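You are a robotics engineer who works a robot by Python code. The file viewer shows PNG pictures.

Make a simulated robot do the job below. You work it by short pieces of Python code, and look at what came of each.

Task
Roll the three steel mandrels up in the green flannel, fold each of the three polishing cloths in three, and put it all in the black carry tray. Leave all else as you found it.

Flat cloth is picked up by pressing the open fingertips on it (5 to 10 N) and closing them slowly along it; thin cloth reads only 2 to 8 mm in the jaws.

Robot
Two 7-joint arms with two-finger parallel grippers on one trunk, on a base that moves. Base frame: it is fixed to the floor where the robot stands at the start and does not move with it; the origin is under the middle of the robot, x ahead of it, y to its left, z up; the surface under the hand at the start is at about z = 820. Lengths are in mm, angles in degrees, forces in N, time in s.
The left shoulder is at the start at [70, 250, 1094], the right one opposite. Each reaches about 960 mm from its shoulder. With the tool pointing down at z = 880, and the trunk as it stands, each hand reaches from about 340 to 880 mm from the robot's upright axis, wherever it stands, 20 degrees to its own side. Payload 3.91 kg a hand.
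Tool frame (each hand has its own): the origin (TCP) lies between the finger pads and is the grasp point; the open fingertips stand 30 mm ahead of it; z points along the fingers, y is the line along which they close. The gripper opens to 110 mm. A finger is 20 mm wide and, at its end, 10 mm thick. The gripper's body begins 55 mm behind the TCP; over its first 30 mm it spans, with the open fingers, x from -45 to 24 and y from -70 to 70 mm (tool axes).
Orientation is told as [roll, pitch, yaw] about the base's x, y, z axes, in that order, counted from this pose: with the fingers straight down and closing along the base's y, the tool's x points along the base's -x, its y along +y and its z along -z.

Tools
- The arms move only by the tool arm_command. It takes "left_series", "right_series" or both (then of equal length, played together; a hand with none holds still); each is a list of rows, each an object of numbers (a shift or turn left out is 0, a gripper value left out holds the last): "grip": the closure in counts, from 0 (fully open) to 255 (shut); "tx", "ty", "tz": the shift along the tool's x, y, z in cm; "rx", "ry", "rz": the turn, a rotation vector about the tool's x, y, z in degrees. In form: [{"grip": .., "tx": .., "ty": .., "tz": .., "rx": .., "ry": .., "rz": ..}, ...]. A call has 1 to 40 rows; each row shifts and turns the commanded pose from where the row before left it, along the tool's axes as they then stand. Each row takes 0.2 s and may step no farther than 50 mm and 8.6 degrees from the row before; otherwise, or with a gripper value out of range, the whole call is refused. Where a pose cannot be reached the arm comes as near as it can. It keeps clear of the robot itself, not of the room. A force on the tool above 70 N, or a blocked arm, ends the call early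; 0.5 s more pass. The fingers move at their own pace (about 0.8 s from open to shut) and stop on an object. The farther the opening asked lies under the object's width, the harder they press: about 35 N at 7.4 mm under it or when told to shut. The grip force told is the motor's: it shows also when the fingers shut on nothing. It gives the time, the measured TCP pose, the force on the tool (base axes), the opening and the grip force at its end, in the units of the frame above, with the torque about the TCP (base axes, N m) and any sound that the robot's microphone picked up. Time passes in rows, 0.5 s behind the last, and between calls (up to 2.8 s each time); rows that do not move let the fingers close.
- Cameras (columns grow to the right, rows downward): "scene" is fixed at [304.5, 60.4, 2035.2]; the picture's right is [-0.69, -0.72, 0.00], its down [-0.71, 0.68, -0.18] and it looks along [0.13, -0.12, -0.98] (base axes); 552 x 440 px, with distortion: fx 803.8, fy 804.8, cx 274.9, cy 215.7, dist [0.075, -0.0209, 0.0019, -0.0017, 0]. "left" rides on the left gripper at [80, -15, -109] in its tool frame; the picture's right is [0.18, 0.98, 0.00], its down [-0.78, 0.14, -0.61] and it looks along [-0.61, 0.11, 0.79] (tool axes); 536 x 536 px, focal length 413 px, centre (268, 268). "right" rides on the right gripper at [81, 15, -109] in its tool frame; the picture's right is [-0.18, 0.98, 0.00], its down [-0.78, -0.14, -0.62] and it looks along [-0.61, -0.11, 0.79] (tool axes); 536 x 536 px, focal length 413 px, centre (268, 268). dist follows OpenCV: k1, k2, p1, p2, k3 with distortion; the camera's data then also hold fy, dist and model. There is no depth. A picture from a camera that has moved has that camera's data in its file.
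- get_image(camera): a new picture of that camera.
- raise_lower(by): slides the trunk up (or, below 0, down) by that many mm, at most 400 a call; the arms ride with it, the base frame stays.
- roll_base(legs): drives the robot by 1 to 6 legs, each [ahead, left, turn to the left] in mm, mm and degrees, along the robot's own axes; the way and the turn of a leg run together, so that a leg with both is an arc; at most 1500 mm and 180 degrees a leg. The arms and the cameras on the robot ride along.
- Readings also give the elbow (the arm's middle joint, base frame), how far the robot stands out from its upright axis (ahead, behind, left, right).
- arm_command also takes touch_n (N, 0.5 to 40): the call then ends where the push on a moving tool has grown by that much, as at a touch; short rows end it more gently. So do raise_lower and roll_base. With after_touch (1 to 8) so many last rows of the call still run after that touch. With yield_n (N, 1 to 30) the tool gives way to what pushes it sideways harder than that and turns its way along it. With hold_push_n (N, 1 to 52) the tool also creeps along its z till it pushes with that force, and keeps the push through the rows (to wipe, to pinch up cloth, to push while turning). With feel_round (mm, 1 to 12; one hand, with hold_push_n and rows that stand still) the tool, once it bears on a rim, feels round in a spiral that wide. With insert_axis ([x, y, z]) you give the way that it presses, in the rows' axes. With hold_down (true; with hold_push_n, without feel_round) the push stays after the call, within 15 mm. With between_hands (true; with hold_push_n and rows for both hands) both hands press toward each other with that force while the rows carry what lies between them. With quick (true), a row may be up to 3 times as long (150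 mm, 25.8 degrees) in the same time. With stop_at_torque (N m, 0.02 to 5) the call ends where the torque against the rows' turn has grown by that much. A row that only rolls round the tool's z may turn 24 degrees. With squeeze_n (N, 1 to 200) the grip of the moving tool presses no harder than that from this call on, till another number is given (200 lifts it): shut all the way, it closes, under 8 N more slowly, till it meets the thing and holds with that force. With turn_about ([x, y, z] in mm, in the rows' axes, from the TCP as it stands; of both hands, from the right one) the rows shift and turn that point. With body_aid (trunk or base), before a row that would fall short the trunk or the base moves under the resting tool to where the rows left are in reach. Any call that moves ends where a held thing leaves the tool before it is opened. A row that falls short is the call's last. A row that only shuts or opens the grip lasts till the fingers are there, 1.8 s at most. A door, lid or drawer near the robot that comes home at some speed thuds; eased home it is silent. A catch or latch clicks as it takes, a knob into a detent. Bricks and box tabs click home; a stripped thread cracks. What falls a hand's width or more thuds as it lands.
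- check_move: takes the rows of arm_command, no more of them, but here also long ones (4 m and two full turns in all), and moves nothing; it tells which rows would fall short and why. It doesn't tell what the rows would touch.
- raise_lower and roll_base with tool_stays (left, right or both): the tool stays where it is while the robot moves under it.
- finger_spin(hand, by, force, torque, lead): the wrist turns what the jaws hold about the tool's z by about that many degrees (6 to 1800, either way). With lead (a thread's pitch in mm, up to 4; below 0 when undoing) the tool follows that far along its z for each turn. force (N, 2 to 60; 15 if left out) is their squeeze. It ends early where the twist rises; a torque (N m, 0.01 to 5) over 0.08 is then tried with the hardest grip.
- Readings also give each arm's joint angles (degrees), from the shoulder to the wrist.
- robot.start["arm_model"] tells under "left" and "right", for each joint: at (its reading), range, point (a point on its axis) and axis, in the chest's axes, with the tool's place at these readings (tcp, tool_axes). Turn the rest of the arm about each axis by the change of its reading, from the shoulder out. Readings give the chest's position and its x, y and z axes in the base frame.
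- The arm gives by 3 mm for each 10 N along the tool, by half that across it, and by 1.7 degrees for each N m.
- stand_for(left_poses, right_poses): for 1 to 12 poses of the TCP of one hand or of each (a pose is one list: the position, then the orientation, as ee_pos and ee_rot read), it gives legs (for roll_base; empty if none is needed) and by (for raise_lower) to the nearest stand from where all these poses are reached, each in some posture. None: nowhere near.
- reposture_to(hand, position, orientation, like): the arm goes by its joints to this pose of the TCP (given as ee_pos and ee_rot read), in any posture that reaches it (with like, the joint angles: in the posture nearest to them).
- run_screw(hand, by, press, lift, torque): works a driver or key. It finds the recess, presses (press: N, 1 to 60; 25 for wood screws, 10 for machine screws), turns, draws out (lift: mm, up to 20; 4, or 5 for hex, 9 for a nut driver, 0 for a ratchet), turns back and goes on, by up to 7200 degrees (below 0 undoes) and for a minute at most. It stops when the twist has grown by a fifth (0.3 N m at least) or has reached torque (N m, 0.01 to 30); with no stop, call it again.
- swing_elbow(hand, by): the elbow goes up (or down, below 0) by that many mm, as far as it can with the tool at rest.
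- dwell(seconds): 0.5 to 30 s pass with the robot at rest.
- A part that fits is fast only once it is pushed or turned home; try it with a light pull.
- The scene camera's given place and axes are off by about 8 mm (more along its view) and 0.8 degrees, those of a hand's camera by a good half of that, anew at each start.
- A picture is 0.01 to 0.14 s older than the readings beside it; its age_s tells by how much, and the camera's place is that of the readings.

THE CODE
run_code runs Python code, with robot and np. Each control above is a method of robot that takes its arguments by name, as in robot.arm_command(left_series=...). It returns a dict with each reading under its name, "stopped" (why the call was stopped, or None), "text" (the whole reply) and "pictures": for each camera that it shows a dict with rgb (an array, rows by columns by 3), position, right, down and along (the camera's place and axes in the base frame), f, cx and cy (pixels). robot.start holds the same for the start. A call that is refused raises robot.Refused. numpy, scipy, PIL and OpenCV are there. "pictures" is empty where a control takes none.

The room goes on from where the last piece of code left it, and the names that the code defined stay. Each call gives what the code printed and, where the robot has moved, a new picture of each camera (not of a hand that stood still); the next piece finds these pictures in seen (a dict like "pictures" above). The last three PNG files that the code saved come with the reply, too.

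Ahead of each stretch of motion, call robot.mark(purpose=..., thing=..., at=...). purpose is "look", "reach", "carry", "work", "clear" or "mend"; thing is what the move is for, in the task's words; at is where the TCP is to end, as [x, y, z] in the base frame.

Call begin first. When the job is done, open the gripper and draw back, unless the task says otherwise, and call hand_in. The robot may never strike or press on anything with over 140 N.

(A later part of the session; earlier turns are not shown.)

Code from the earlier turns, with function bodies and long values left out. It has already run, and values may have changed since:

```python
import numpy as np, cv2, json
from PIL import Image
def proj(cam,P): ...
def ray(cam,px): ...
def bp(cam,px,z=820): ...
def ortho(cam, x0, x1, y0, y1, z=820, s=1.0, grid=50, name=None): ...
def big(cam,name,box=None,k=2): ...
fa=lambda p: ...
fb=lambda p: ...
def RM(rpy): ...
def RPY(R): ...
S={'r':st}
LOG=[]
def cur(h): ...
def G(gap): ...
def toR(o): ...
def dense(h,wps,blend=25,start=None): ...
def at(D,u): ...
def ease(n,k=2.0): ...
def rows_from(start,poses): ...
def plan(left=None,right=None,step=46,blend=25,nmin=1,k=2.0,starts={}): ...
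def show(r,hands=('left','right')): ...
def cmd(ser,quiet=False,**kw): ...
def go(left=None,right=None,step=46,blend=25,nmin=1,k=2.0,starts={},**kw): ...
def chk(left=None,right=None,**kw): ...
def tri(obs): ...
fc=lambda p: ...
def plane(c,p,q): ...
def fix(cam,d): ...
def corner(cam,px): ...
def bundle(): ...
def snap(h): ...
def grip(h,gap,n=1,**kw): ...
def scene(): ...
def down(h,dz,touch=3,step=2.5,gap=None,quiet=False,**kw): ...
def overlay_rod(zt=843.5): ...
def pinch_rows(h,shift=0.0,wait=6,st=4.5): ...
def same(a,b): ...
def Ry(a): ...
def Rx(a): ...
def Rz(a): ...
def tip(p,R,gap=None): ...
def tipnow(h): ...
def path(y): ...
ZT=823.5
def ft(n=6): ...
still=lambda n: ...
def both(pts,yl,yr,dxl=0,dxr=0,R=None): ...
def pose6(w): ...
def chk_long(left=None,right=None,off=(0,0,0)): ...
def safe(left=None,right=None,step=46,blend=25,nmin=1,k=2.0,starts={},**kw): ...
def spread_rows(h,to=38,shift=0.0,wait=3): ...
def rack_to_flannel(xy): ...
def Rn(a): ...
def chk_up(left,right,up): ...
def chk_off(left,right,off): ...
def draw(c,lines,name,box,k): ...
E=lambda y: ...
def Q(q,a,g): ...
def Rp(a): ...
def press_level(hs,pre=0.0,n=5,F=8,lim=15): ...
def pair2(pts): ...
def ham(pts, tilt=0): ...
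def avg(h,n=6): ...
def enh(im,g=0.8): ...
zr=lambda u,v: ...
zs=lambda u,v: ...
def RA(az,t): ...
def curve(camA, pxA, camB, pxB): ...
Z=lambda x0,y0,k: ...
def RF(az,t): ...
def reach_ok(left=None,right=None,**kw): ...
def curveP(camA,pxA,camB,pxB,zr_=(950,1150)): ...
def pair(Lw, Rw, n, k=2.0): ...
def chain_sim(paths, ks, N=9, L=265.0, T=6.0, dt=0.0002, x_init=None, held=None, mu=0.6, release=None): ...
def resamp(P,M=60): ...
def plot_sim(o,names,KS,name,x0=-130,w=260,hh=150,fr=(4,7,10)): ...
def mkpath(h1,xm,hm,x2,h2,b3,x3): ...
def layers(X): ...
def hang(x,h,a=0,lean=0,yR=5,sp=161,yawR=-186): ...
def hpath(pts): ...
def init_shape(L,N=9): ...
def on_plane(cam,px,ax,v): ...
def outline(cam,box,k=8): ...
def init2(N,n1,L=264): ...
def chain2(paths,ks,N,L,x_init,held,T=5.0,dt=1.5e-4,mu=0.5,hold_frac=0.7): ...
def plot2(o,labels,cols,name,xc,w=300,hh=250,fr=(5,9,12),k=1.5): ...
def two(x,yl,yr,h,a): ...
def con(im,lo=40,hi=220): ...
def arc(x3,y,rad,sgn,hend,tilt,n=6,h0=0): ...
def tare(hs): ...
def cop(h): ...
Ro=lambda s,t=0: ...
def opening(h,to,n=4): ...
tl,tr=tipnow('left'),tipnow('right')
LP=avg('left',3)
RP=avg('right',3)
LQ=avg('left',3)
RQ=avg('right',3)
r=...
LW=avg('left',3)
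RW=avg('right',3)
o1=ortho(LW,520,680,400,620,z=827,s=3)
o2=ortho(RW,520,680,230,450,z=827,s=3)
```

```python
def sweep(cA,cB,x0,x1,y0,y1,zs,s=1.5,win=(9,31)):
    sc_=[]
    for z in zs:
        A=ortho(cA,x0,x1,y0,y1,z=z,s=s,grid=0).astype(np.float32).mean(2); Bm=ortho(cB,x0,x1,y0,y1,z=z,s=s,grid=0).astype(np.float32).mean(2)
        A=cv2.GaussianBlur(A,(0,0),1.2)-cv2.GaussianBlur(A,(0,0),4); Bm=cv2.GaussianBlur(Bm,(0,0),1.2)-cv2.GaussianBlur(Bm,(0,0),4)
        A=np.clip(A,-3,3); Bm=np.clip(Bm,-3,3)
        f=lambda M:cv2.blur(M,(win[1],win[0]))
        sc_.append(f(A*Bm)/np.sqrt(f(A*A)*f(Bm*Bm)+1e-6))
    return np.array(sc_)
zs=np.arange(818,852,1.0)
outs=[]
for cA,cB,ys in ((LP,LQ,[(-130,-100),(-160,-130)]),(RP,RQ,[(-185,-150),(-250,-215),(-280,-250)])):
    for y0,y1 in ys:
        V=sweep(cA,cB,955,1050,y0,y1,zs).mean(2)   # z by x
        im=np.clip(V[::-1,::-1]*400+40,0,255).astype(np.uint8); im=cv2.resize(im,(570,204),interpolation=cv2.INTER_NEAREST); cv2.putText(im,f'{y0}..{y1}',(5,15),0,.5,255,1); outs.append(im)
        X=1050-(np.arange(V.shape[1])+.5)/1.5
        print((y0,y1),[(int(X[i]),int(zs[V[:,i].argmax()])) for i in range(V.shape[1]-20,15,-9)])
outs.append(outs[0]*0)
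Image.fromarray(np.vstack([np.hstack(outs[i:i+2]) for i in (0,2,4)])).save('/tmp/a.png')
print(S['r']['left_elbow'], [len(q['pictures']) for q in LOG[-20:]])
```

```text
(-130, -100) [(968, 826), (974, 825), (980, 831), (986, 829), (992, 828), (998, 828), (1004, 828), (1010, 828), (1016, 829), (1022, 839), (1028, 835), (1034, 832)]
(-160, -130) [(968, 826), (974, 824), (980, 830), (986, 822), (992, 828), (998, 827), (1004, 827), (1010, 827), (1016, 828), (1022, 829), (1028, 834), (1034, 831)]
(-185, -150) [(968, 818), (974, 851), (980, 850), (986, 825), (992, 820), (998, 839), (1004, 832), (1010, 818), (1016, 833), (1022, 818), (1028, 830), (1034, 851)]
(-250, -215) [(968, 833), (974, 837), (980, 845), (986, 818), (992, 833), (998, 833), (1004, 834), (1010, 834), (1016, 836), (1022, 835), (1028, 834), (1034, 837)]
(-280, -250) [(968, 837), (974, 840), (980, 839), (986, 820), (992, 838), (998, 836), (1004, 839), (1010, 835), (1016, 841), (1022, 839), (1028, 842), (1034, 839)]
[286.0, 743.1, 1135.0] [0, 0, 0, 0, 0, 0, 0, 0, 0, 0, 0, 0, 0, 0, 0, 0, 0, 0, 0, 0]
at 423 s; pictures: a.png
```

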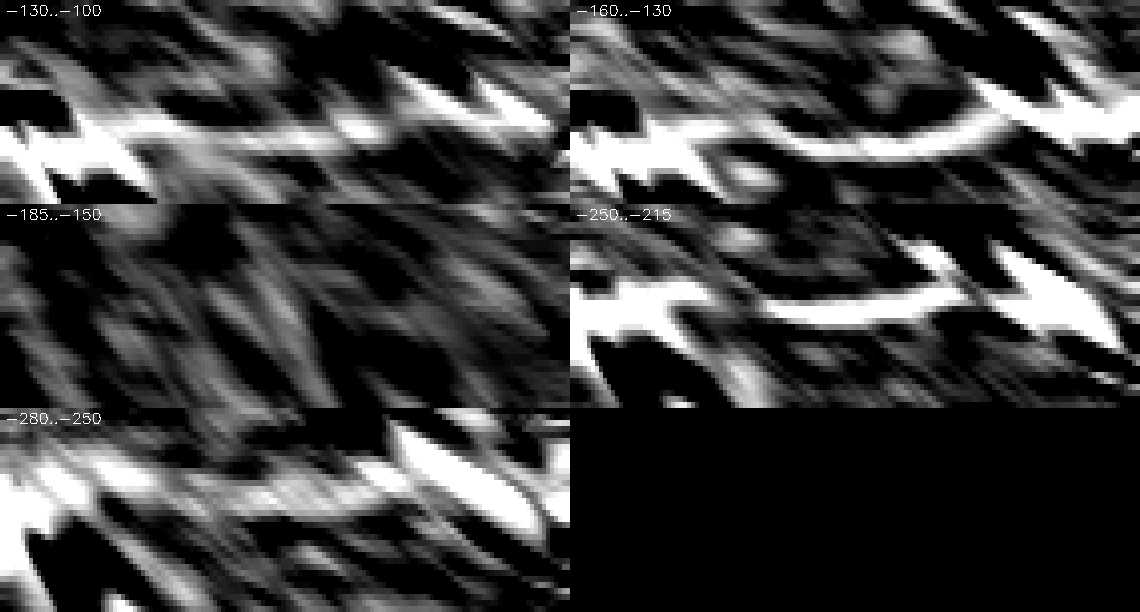

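```python
def end_pinch(pl,pr,gl,gr,hl=5,hr=7,name=''):
    RLp=Rx(-2.8)@RM([0,0,0]); RRp=Rx(2.5)@RM([0,0,0])
    robot.mark(purpose="reach", thing="both ends of the folded "+name, at=[pl[0],pl[1],854])
    r=safe(left=[tip([*pl,ZT+25],RLp,gl),tip([*pl,ZT+hl],RLp,gl)],right=[tip([*pr,ZT+27],RRp,gr),tip([*pr,ZT+hr],RRp,gr)],step=22,k=3)
    tare(['left','right'])
    robot.mark(purpose="work", thing="folded "+name+": pinch up both ends", at=[pl[0],pl[1]-gl/2,854])
    r=cmd({h+'_series':[dict(tz=0.15)]*2+still(5) for h in ('left','right')},hold_push_n=8); print('cop',cop('left'),cop('right'))
    return r
r=end_pinch((601,538),(606,305.5),50,55,name='white polishing cloth')
if all(abs(cop(h))<20 for h in ('left','right')) and 'leant' not in r['text']:
    r=cmd(same(pinch_rows('left',shift=-1,wait=0,st=4),pinch_rows('right',shift=1,wait=0,st=4)),hold_push_n=7,squeeze_n=32)
    weak=[h for h in ('left','right') if r[h+'_finger_force']<25]
    if weak: r=cmd({h+'_series':[dict(grip=255),dict(tz=0.0)] for h in weak},squeeze_n=28)
LW=avg('left',3); RW=avg('right',3)
a=cv2.resize(LW['rgb'][90:340,170:380],None,fx=3.5,fy=3.5,interpolation=cv2.INTER_CUBIC); b=cv2.resize(RW['rgb'][90:340,170:380],None,fx=3.5,fy=3.5,interpolation=cv2.INTER_CUBIC)
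Image.fromarray(con(np.hstack([b,a]),10,230)).save('/tmp/a.png')
```

```text
t 424.1 stopped None
  left [600.8, 540.1, 857.5] [-2.7, 0.1, 0.0] F [-0.5, -0.3, -0.2] T [0.03, -0.05, 0.0] gap 49.7 0.0 J [114.4, 77.5, -123.9, 113.6, 92.8, -77.2, 35.4]
  right [606.5, 304.9, 860.6] [2.7, 0.0, 0.0] F [0.7, 0.1, 0.0] T [-0.01, 0.1, 0.01] gap 54.2 0.1 J [100.5, -10.4, -107.3, 80.7, -76.1, 70.3, -93.9]
   left joints allow a turn about the tool's z of: [200.0, -130.0] | right joints allow a turn about the tool's z of: [220.0, -70.0] | stops so far: 1, the hardest at 115 N
t 425.8 stopped None
  left [600.6, 539.6, 851.7] [-2.7, 0.0, 0.1] F [-2.1, 0.8, 8.6] T [0.02, -0.02, 0.05] gap 49.4 0.1 J [113.4, 77.2, -124.0, 113.3, 92.3, -76.2, 35.5]
  right [605.9, 305.5, 854.3] [2.4, -0.2, 0.0] F [0.1, -0.1, 6.4] T [-0.09, 0.03, 0.0] gap 54.2 0.0 J [100.0, -10.9, -107.8, 80.1, -76.6, 70.2, -93.9]
   left joints allow a turn about the tool's z of: [200.0, -130.0] | right joints allow a turn about the tool's z of: [230.0, -70.0] | stops so far: 1, the hardest at 115 N
cop -3.2 -12.6
t 429.0 stopped None
  left [600.5, 517.9, 852.6] [-2.6, -0.1, 0.2] F [-0.3, 2.6, 7.1] T [0.07, -0.1, 0.03] gap 4.4 35.3 J [112.5, 75.3, -123.1, 115.0, 92.2, -75.7, 39.2]
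  right [606.0, 328.7, 855.1] [2.8, -0.1, 0.2] F [1.1, -3.2, 6.9] T [-0.02, 0.06, 0.03] gap 9.2 35.2 J [99.2, -13.8, -107.1, 76.2, -76.2, 70.8, -94.9]
   left joints allow a turn about the tool's z of: [210.0, -130.0] | right joints allow a turn about the tool's z of: [210.0, -70.0] | stops so far: 1, the hardest at 115 N
at 429 s; pictures: scene, right, left, a.png
```

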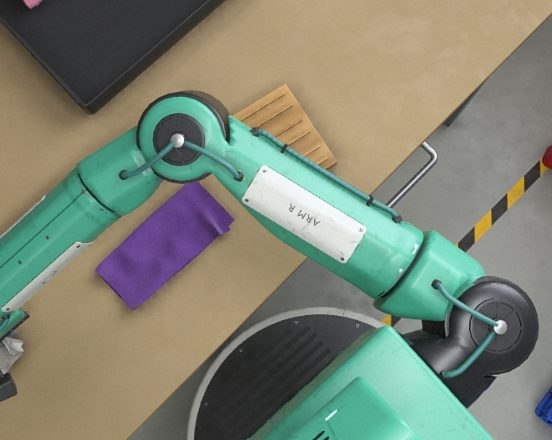

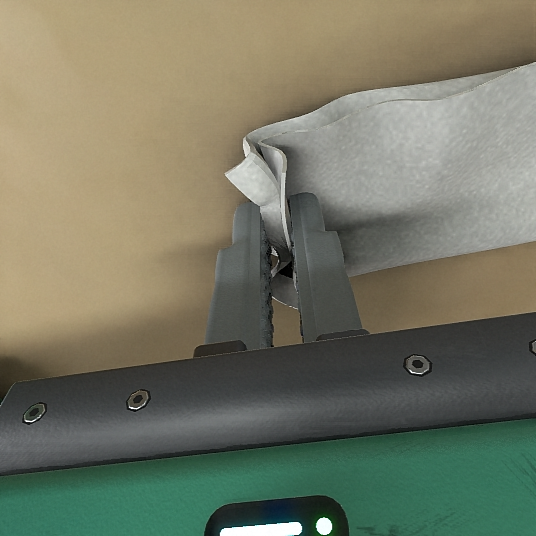

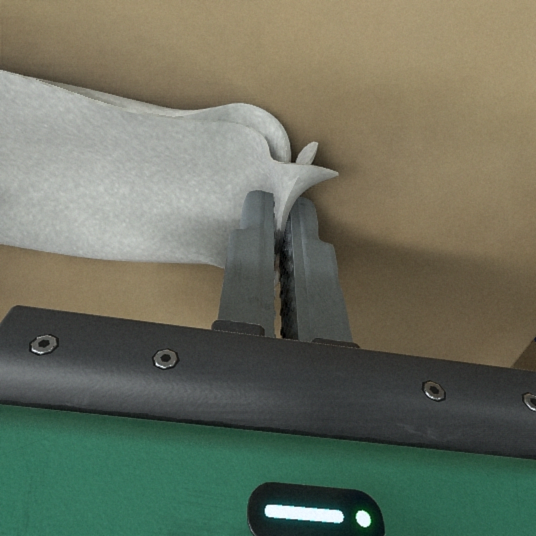

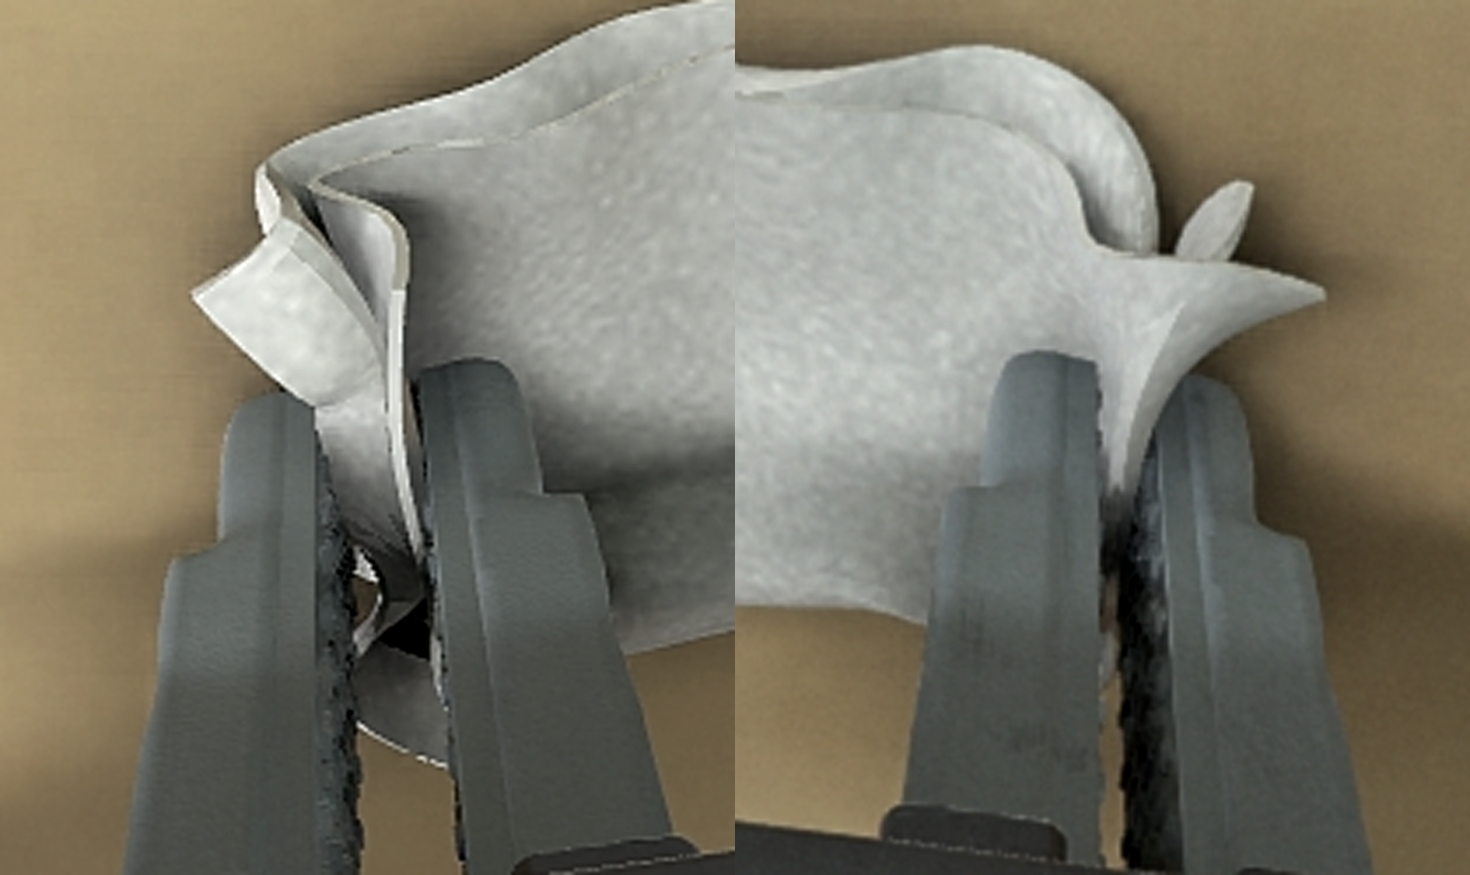

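```python
robot.mark(purpose="carry", thing="folded white polishing cloth to the black carry tray", at=[945,-48,925])
tl,tr=tipnow('left'),tipnow('right'); sp=tl[1]-tr[1]; print(tl,tr,sp); sp2=sp+10
r=safe(left=[tip([601,tl[1]+1,ZT+30],Ro(-3)),tip([620,tl[1]-20,ZT+95],Ro(-4)),tip([800,215,ZT+115],Ro(-4,4))],right=[tip([606,tr[1]-1,ZT+33],Ro(3)),tip([624,tl[1]-20-sp-7,ZT+97],Ro(4)),tip([803,215-sp2,ZT+117],Ro(4,4))],step=32,k=2.2,blend=40)
if r['stopped'] is None and min(r['left_finger_gap'],r['right_finger_gap'])>1.5:
    r=robot.roll_base(legs=[[16,-258,1.3]]); S['r']=r; LOG.append(r); print([l for l in r['text'].split('\n') if not l.startswith(('left','right','chest','stands','trunk'))])
    r=safe(left=[tip([900,-48,ZT+100],Ro(-4,7)),tip([948,-48,ZT+66],Ro(-4,10))],right=[tip([903,-48-sp2,ZT+102],Ro(4,7)),tip([951,-48-sp2,ZT+69],Ro(4,10))],step=28,k=2.5)
LW=avg('left',3); RW=avg('right',3)
Image.fromarray(cv2.resize(np.hstack([RW['rgb'][0:340,120:536],LW['rgb'][0:340,0:416]]),None,fx=1.8,fy=1.8,interpolation=cv2.INTER_CUBIC)).save('/tmp/a.png')
```

```text
[600.56 516.33 822.64] [606.05 329.96 825.13] 186.37366882975715
t 433.3 stopped None
  left [798.3, 216.9, 963.8] [-4.4, -3.5, 0.0] F [-0.6, -0.4, -0.3] T [0.02, -0.08, 0.02] gap 4.4 35.0 J [108.8, 25.9, -109.9, 80.5, 108.4, -76.2, 51.6]
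  right [800.2, 16.3, 966.1] [3.7, -4.0, -0.3] F [0.3, -0.4, 0.2] T [0.06, 0.06, 0.03] gap 8.2 32.1 J [105.5, 20.7, -104.7, 76.4, -74.8, 79.3, -128.0]
   left joints allow a turn about the tool's z of: [220.0, -130.0] | right joints allow a turn about the tool's z of: [320.0, -40.0] | stops so far: 1, the hardest at 115 N
['time: 435.6', 'robot x, y, heading: [117.8, -152.1, -0.5]', 'stops so far: 1, the hardest at 115 N']
t 438.1 stopped None
  left [943.0, -45.1, 918.5] [-3.9, -10.1, 0.5] F [-0.3, -0.6, -0.3] T [0.04, -0.04, 0.02] gap 4.4 35.2 J [98.9, 11.3, -109.1, 46.5, 105.8, -72.9, 33.8]
  right [946.2, -244.5, 921.8] [4.1, -10.1, -0.5] F [0.2, -0.4, -0.2] T [0.06, 0.04, 0.04] gap 8.2 32.4 J [96.8, 7.7, -104.3, 42.1, -77.8, 75.2, -146.8]
   left joints allow a turn about the tool's z of: [200.0, -140.0] | right joints allow a turn about the tool's z of: [320.0, -20.0] | stops so far: 1, the hardest at 115 N
at 438 s; pictures: scene, right, left, a.png
```

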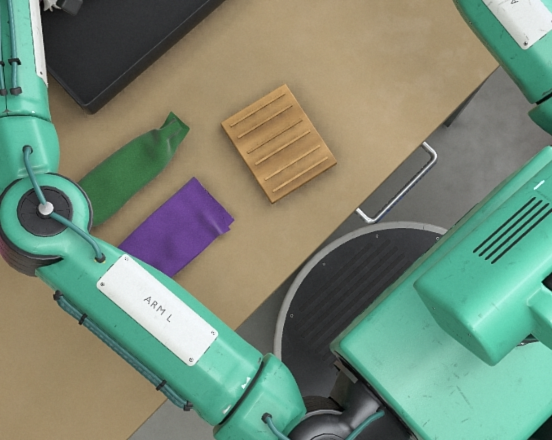

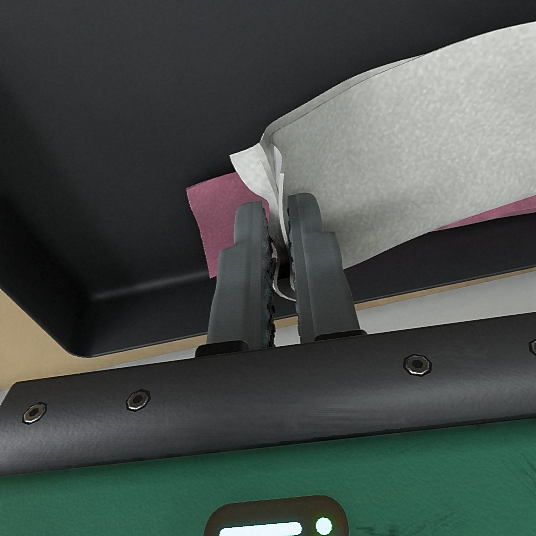

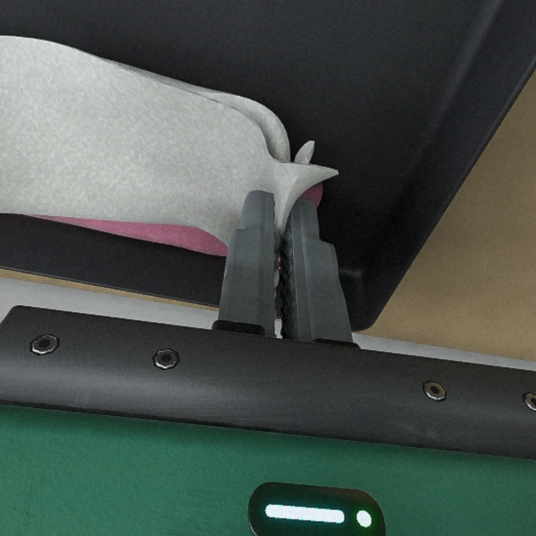

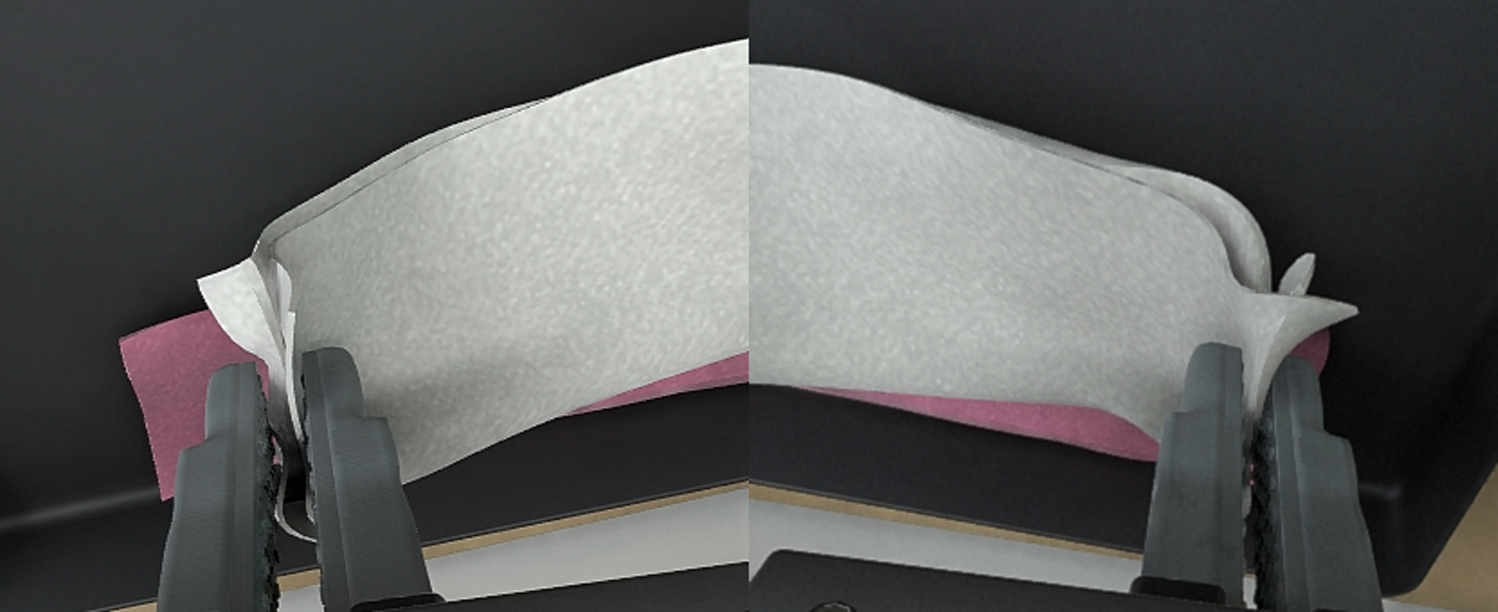

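```python
robot.mark(purpose="carry", thing="folded white polishing cloth into the black carry tray", at=[921,-45,861])
yr=-48-sp2
r=safe(left=[tip([948,-47,864],Ro(-4,10)),tip([925,-47,831],Ro(-2,7))],right=[tip([951,yr-1,868],Ro(4,10)),tip([929,yr-2,835],Ro(2,7))],step=14,k=3,blend=10)
robot.mark(purpose="clear", thing="folded white polishing cloth in the tray", at=[900,-30,930])
r=cmd({'left_series':opening('left',40),'right_series':opening('right',50)},squeeze_n=200)
LW=avg('left',3); RW=avg('right',3)
Image.fromarray(cv2.resize(np.hstack([RW['rgb'][0:340,120:536],LW['rgb'][0:340,0:416]]),None,fx=1.8,fy=1.8,interpolation=cv2.INTER_CUBIC)).save('/tmp/a.png')
```

```text
t 440.1 stopped None
  left [921.3, -45.9, 861.1] [-2.2, -7.0, 0.4] F [-0.1, -0.4, 0.8] T [0.03, -0.05, 0.02] gap 4.4 34.9 J [95.7, 12.1, -111.2, 50.2, 104.7, -71.3, 36.6]
  right [925.4, -247.6, 864.5] [1.9, -7.2, -0.4] F [0.3, -0.2, 0.0] T [0.04, 0.05, 0.03] gap 8.2 31.7 J [93.5, 8.9, -106.2, 46.2, -79.4, 74.0, -143.7]
   left joints allow a turn about the tool's z of: [200.0, -140.0] | right joints allow a turn about the tool's z of: [320.0, -20.0] | stops so far: 1, the hardest at 115 N
t 441.3 stopped None
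  left [921.5, -28.1, 860.4] [-2.2, -6.9, 0.4] F [-0.5, -0.4, -0.4] T [0.05, -0.06, 0.01] gap 40.4 0.0 J [95.6, 14.0, -110.9, 51.2, 104.3, -71.4, 35.7]
  right [925.4, -267.9, 864.0] [1.9, -7.0, -0.3] F [0.5, -0.2, -0.3] T [0.03, 0.07, 0.01] gap 50.2 0.0 J [93.6, 11.2, -106.2, 47.7, -79.6, 74.0, -144.6]
   left joints allow a turn about the tool's z of: [200.0, -140.0] | right joints allow a turn about the tool's z of: [320.0, -20.0] | stops so far: 1, the hardest at 115 N
at 441 s; pictures: scene, right, left, a.png
```

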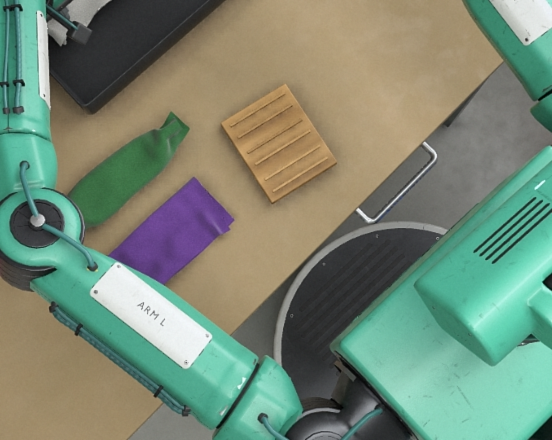

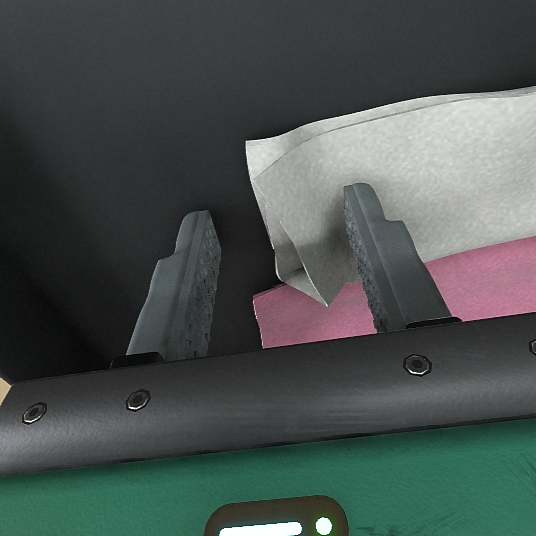

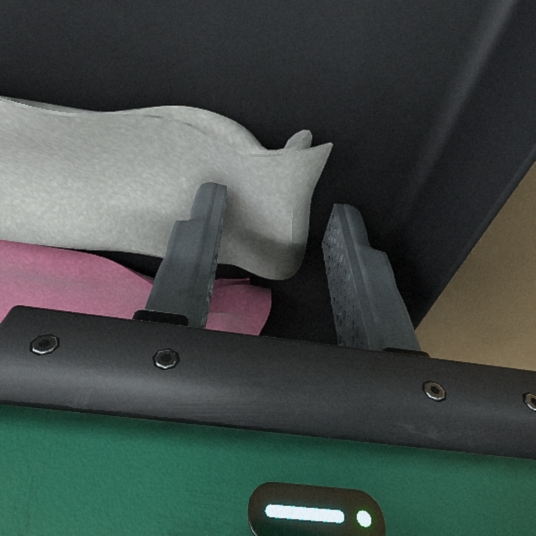

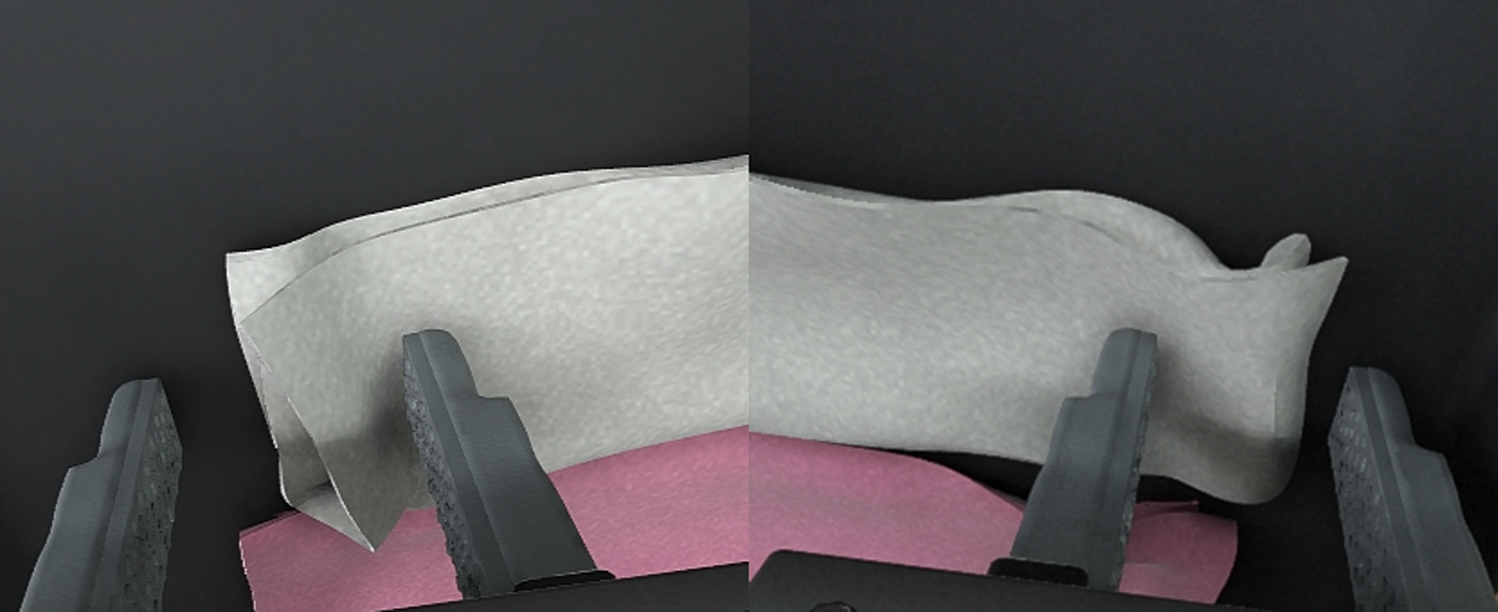

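```python
tl,tr=tipnow('left'),tipnow('right')
r=safe(left=[tip(tl+[0,0,25],Ro(-2,7)),tip([905,-30,ZT+72],Ro(0,5))],right=[tip(tr+[0,0,25],Ro(2,7)),tip([905,-255,ZT+75],Ro(0,5))],step=30,blend=12)
LW2=avg('left',3); RW2=avg('right',3); SW2=avg('scene',4)
o1=ortho(LW2,860,1060,-170,40,z=829,s=3.4); o2=ortho(RW2,860,1060,-330,-130,z=829,s=3.4); Image.fromarray(np.hstack([o1,o2])).save('/tmp/b.png')
big(LW2,'/tmp/a.png',box=(100,40,400,260),k=4)
```

```text
t 442.6 stopped None
  left [901.8, -30.2, 925.6] [0.0, -5.2, 0.2] F [0.0, -0.6, -0.2] T [0.07, -0.01, 0.0] gap 40.4 0.0 J [102.0, 15.1, -111.1, 55.9, 106.4, -77.8, 38.4]
  right [902.5, -255.9, 928.9] [0.0, -5.3, -0.3] F [0.2, -0.3, -0.1] T [0.04, 0.04, 0.01] gap 50.2 0.1 J [99.4, 12.0, -105.3, 53.0, -78.2, 80.8, -140.5]
   left joints allow a turn about the tool's z of: [210.0, -140.0] | right joints allow a turn about the tool's z of: [320.0, -30.0] | stops so far: 1, the hardest at 115 N
at 443 s; pictures: scene, right, left, b.png, a.png
```

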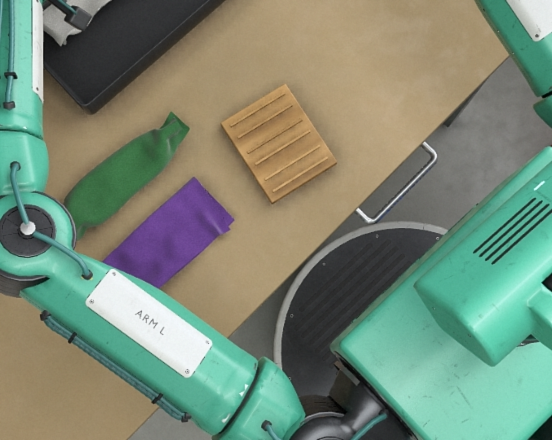

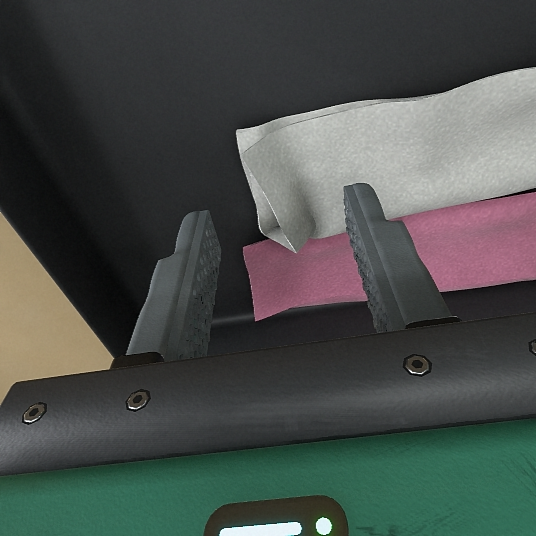

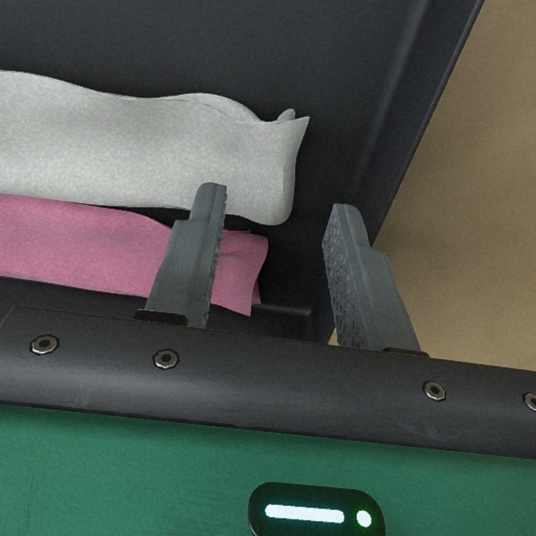

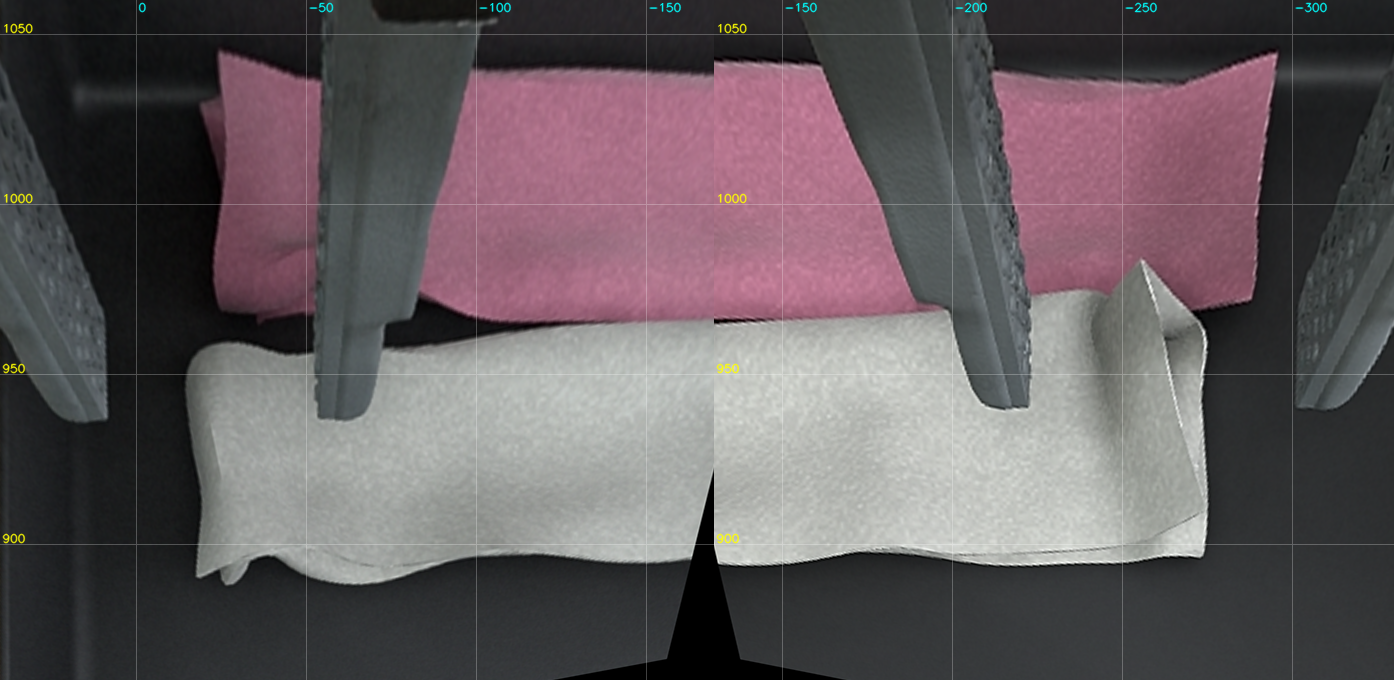

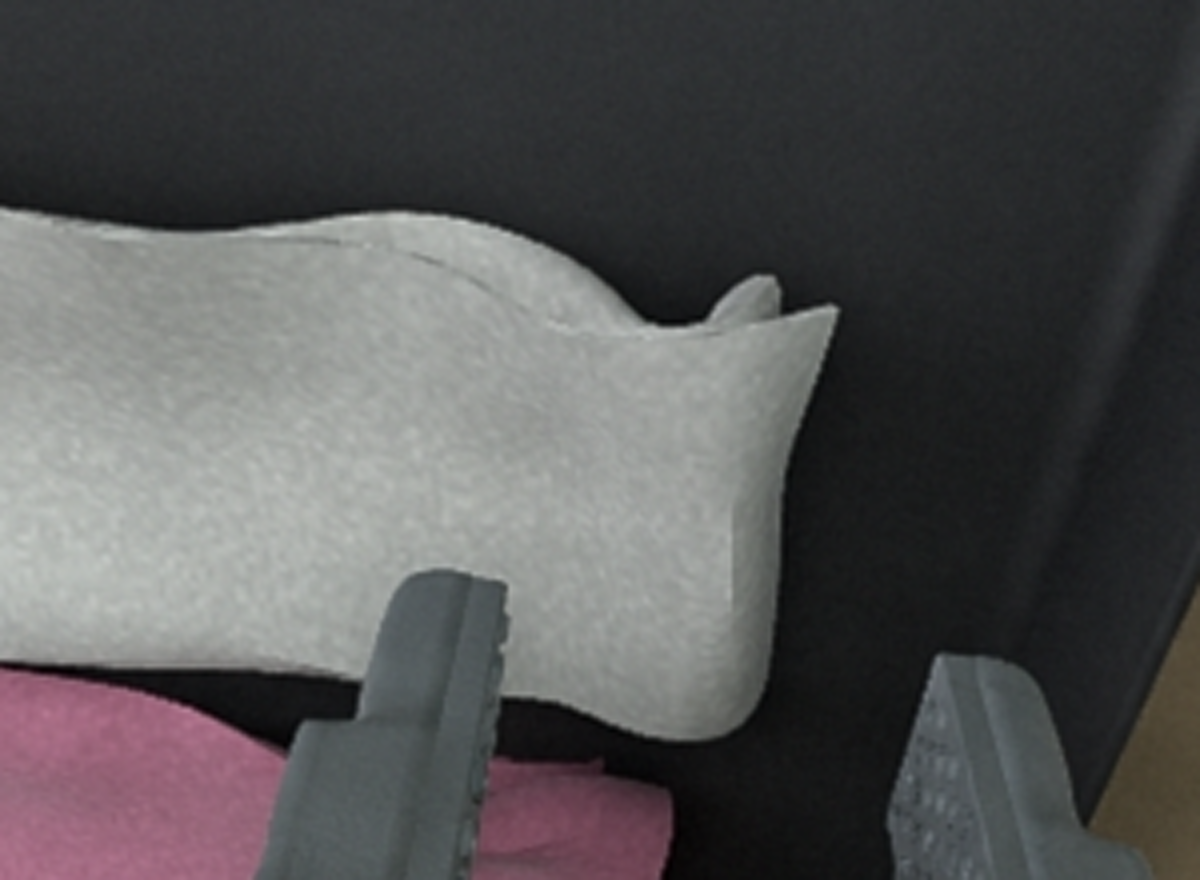

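```python
print('R peak',tri([(RW,(328,306)),(RW2,(296,253))]))
print('R near corner',tri([(RW,(246,141)),(RW2,(236,130))]))
print('R top corner',tri([(RW,(253,179)),(RW2,(243,151))]))
print('R far low',tri([(RW,(279,278)),(RW2,(260,233))]))
print('L tip',tri([(LW,(333,143)),(LW2,(309,116))]))
print('L nub',tri([(LW,(307,130)),(LW2,(292,109))]))
print('L crease end',tri([(LW,(293,240)),(LW2,(283,192))]))
print('L far',tri([(LW,(283,280)),(LW2,(275,225))]))
Image.fromarray(np.hstack([cv2.resize(RW['rgb'][120:320,225:365],None,fx=5,fy=5,interpolation=cv2.INTER_CUBIC),cv2.resize(RW2['rgb'][100:300,215:355],None,fx=5,fy=5,interpolation=cv2.INTER_CUBIC)])).save('/tmp/a.png')
big(SW2,'/tmp/b.png',box=(30,0,130,70),k=10)
```

```text
R peak (array([ 963.29, -253.99,  852.48]), [array([-0.8,  0.6]), array([ 0.6, -0.4])])
R near corner (array([ 892.9 , -272.17,  836.71]), [array([-0.7,  1. ]), array([ 0.5, -0.6])])
R top corner (array([ 898.17, -270.51,  850.38]), [array([ 2.1, -1.5]), array([-1.4,  1. ])])
R far low (array([ 953.23, -272.31,  841.76]), [array([-1.6,  1. ]), array([ 1.2, -0.7])])
L tip (array([882.52, -20.58, 847.58]), [array([-0.7,  0.2]), array([ 0.4, -0.1])])
L nub (array([885.05, -27.63, 837.07]), [array([-0.3, -0. ]), array([0.2, 0. ])])
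L crease end (array([929.23, -22.51, 838.24]), [array([-0.9, -0.1]), array([0.7, 0. ])])
L far (array([950.92, -22.33, 839.31]), [array([-1.7, -0.2]), array([1.3, 0.1])])
at 443 s; pictures: a.png, b.png
```

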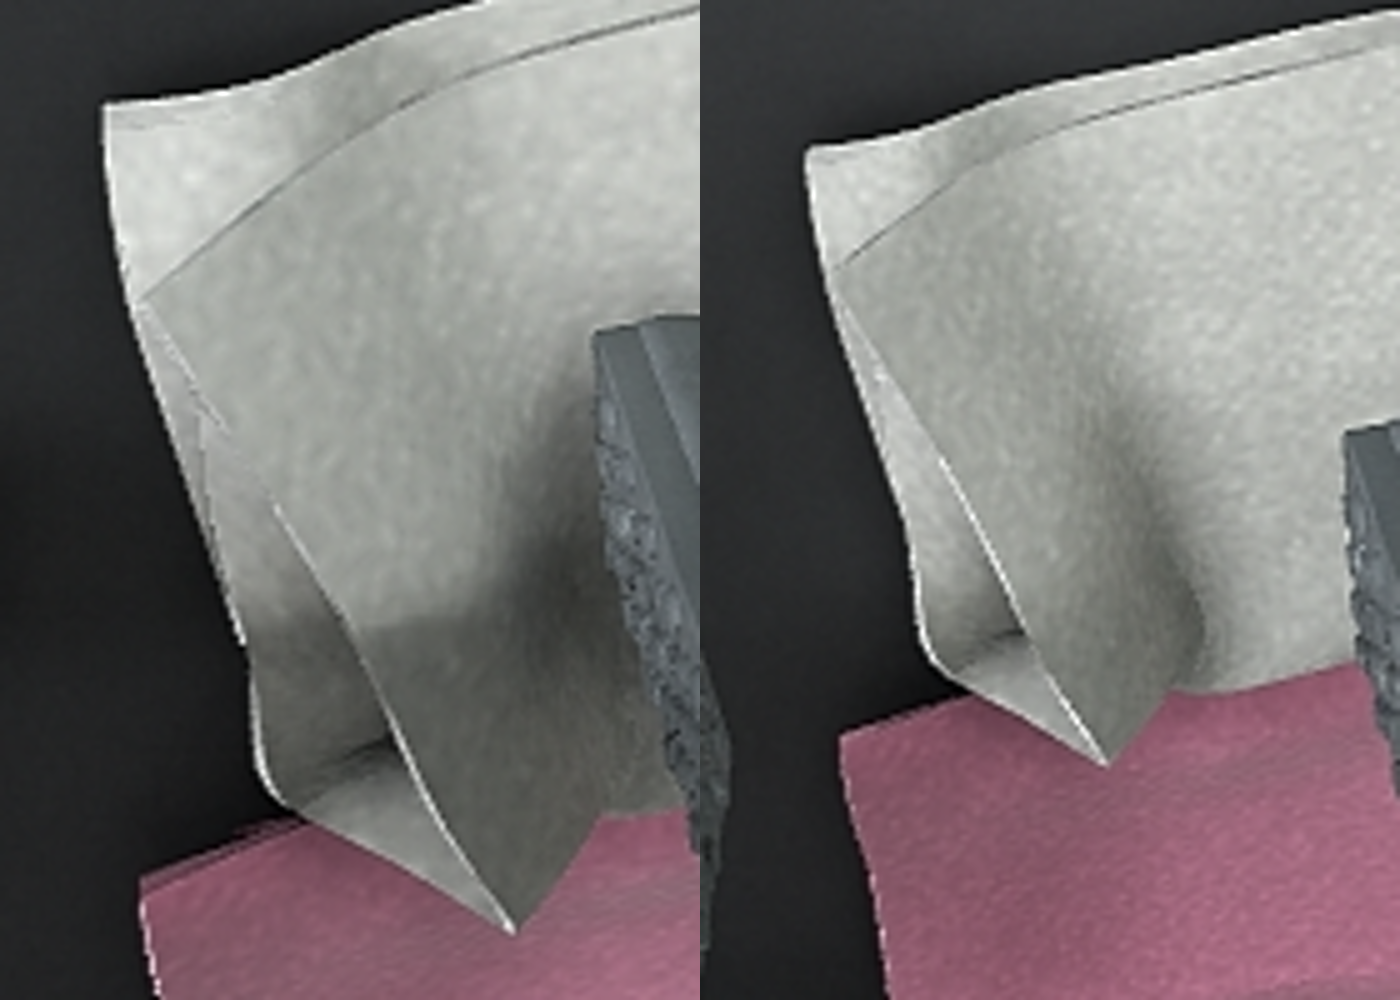

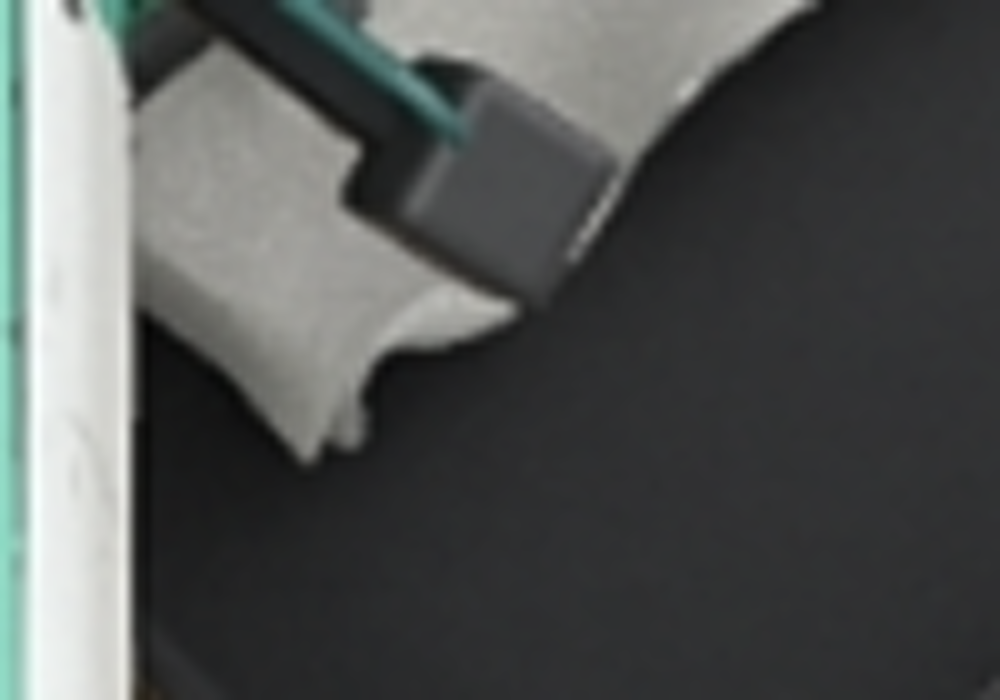

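```python
for tl_,tr_ in ((3,3),(8,8),(14,14),(3,25),(20,20)):
    res=[]
    for s in (165,150,140,130,120,110):
        t=chk_off([tip([700,180,ZT+90],Ro(-tl_)),tip([547,66+s/2,ZT+3],Ro(-tl_))],[tip([700,-100,ZT+90],Ro(tr_)),tip([547,66-s/2,ZT+3],Ro(tr_))],np.zeros(3))
        res.append((s,'ok' if 'every row' in t else t[:110]))
        if 'every row' not in t: break
    print(tl_,tr_,res)
```

```text
3 3 [(165, 'ok'), (150, 'ok'), (140, 'ok'), (130, 'ok'), (120, 'ok'), (110, 'ok')]
8 8 [(165, 'ok'), (150, 'ok'), (140, 'ok'), (130, 'ok'), (120, 'ok'), (110, 'ok')]
14 14 [(165, 'ok'), (150, 'ok'), (140, 'ok'), (130, 'ok'), (120, 'ok'), (110, 'ok')]
3 25 [(165, 'ok'), (150, 'ok'), (140, 'ok'), (130, 'ok'), (120, 'ok'), (110, 'ok')]
20 20 [(165, 'ok'), (150, 'ok'), (140, 'ok'), (130, 'ok'), (120, 'ok'), (110, 'ok')]
at 443 s; pictures: scene
```

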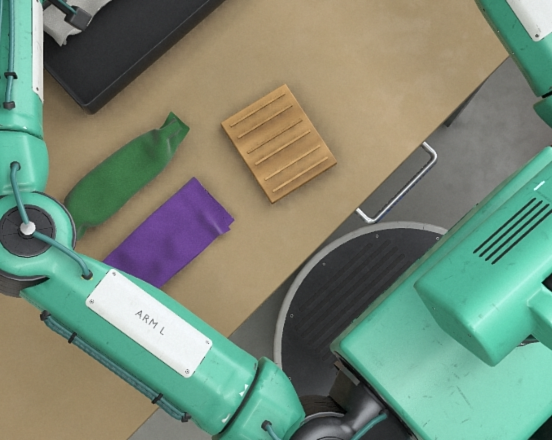

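```python
robot.mark(purpose="reach", thing="both ends of the folded purple polishing cloth", at=[548,150,915])
r=safe(left=[tip([800,25,ZT+70],Ro(-2,6),46)],right=[tip([800,-200,ZT+72],Ro(2,6),46)],step=44,quiet=True)
LQ2=avg('left',4); RQ2=avg('right',3)
r=safe(left=[tip([552,152,ZT+62],Ro(-3),46)],right=[tip([640,-70,ZT+75],Ro(2),46),tip([552,-20,ZT+64],Ro(3),46)],step=44,blend=40)
LU=avg('left',3); RU=avg('right',3)
o1=ortho(LU,470,620,40,220,z=827,s=3.6); o2=ortho(RU,470,620,-90,90,z=827,s=3.6); Image.fromarray(enh(np.hstack([o1,o2]))).save('/tmp/b.png')
u=proj(LQ2,np.array([[920,-25,830.]]))[0].astype(int); print(u)
big(LQ2,'/tmp/a.png',box=(max(u[0]-90,0),u[1]-70,u[0]+70,u[1]+70),k=7)
```

```text
t 446.0 stopped None
  left [552.4, 155.9, 916.8] [-2.9, -0.1, -0.1] F [-0.2, -0.2, -0.3] T [0.03, -0.03, 0.0] gap 46.4 0.0 J [119.5, 69.5, -120.0, 129.8, 97.7, -79.6, 57.2]
  right [552.2, -21.1, 919.4] [3.1, 0.0, -0.3] F [0.6, -0.1, -0.4] T [0.01, 0.09, 0.01] gap 47.2 0.1 J [106.8, 0.5, -102.3, 101.7, -76.2, 72.1, -82.5]
   left joints allow a turn about the tool's z of: [230.0, -110.0] | right joints allow a turn about the tool's z of: [260.0, -90.0] | stops so far: 1, the hardest at 115 N
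[177 286]
at 446 s; pictures: scene, right, left, b.png, a.png
```

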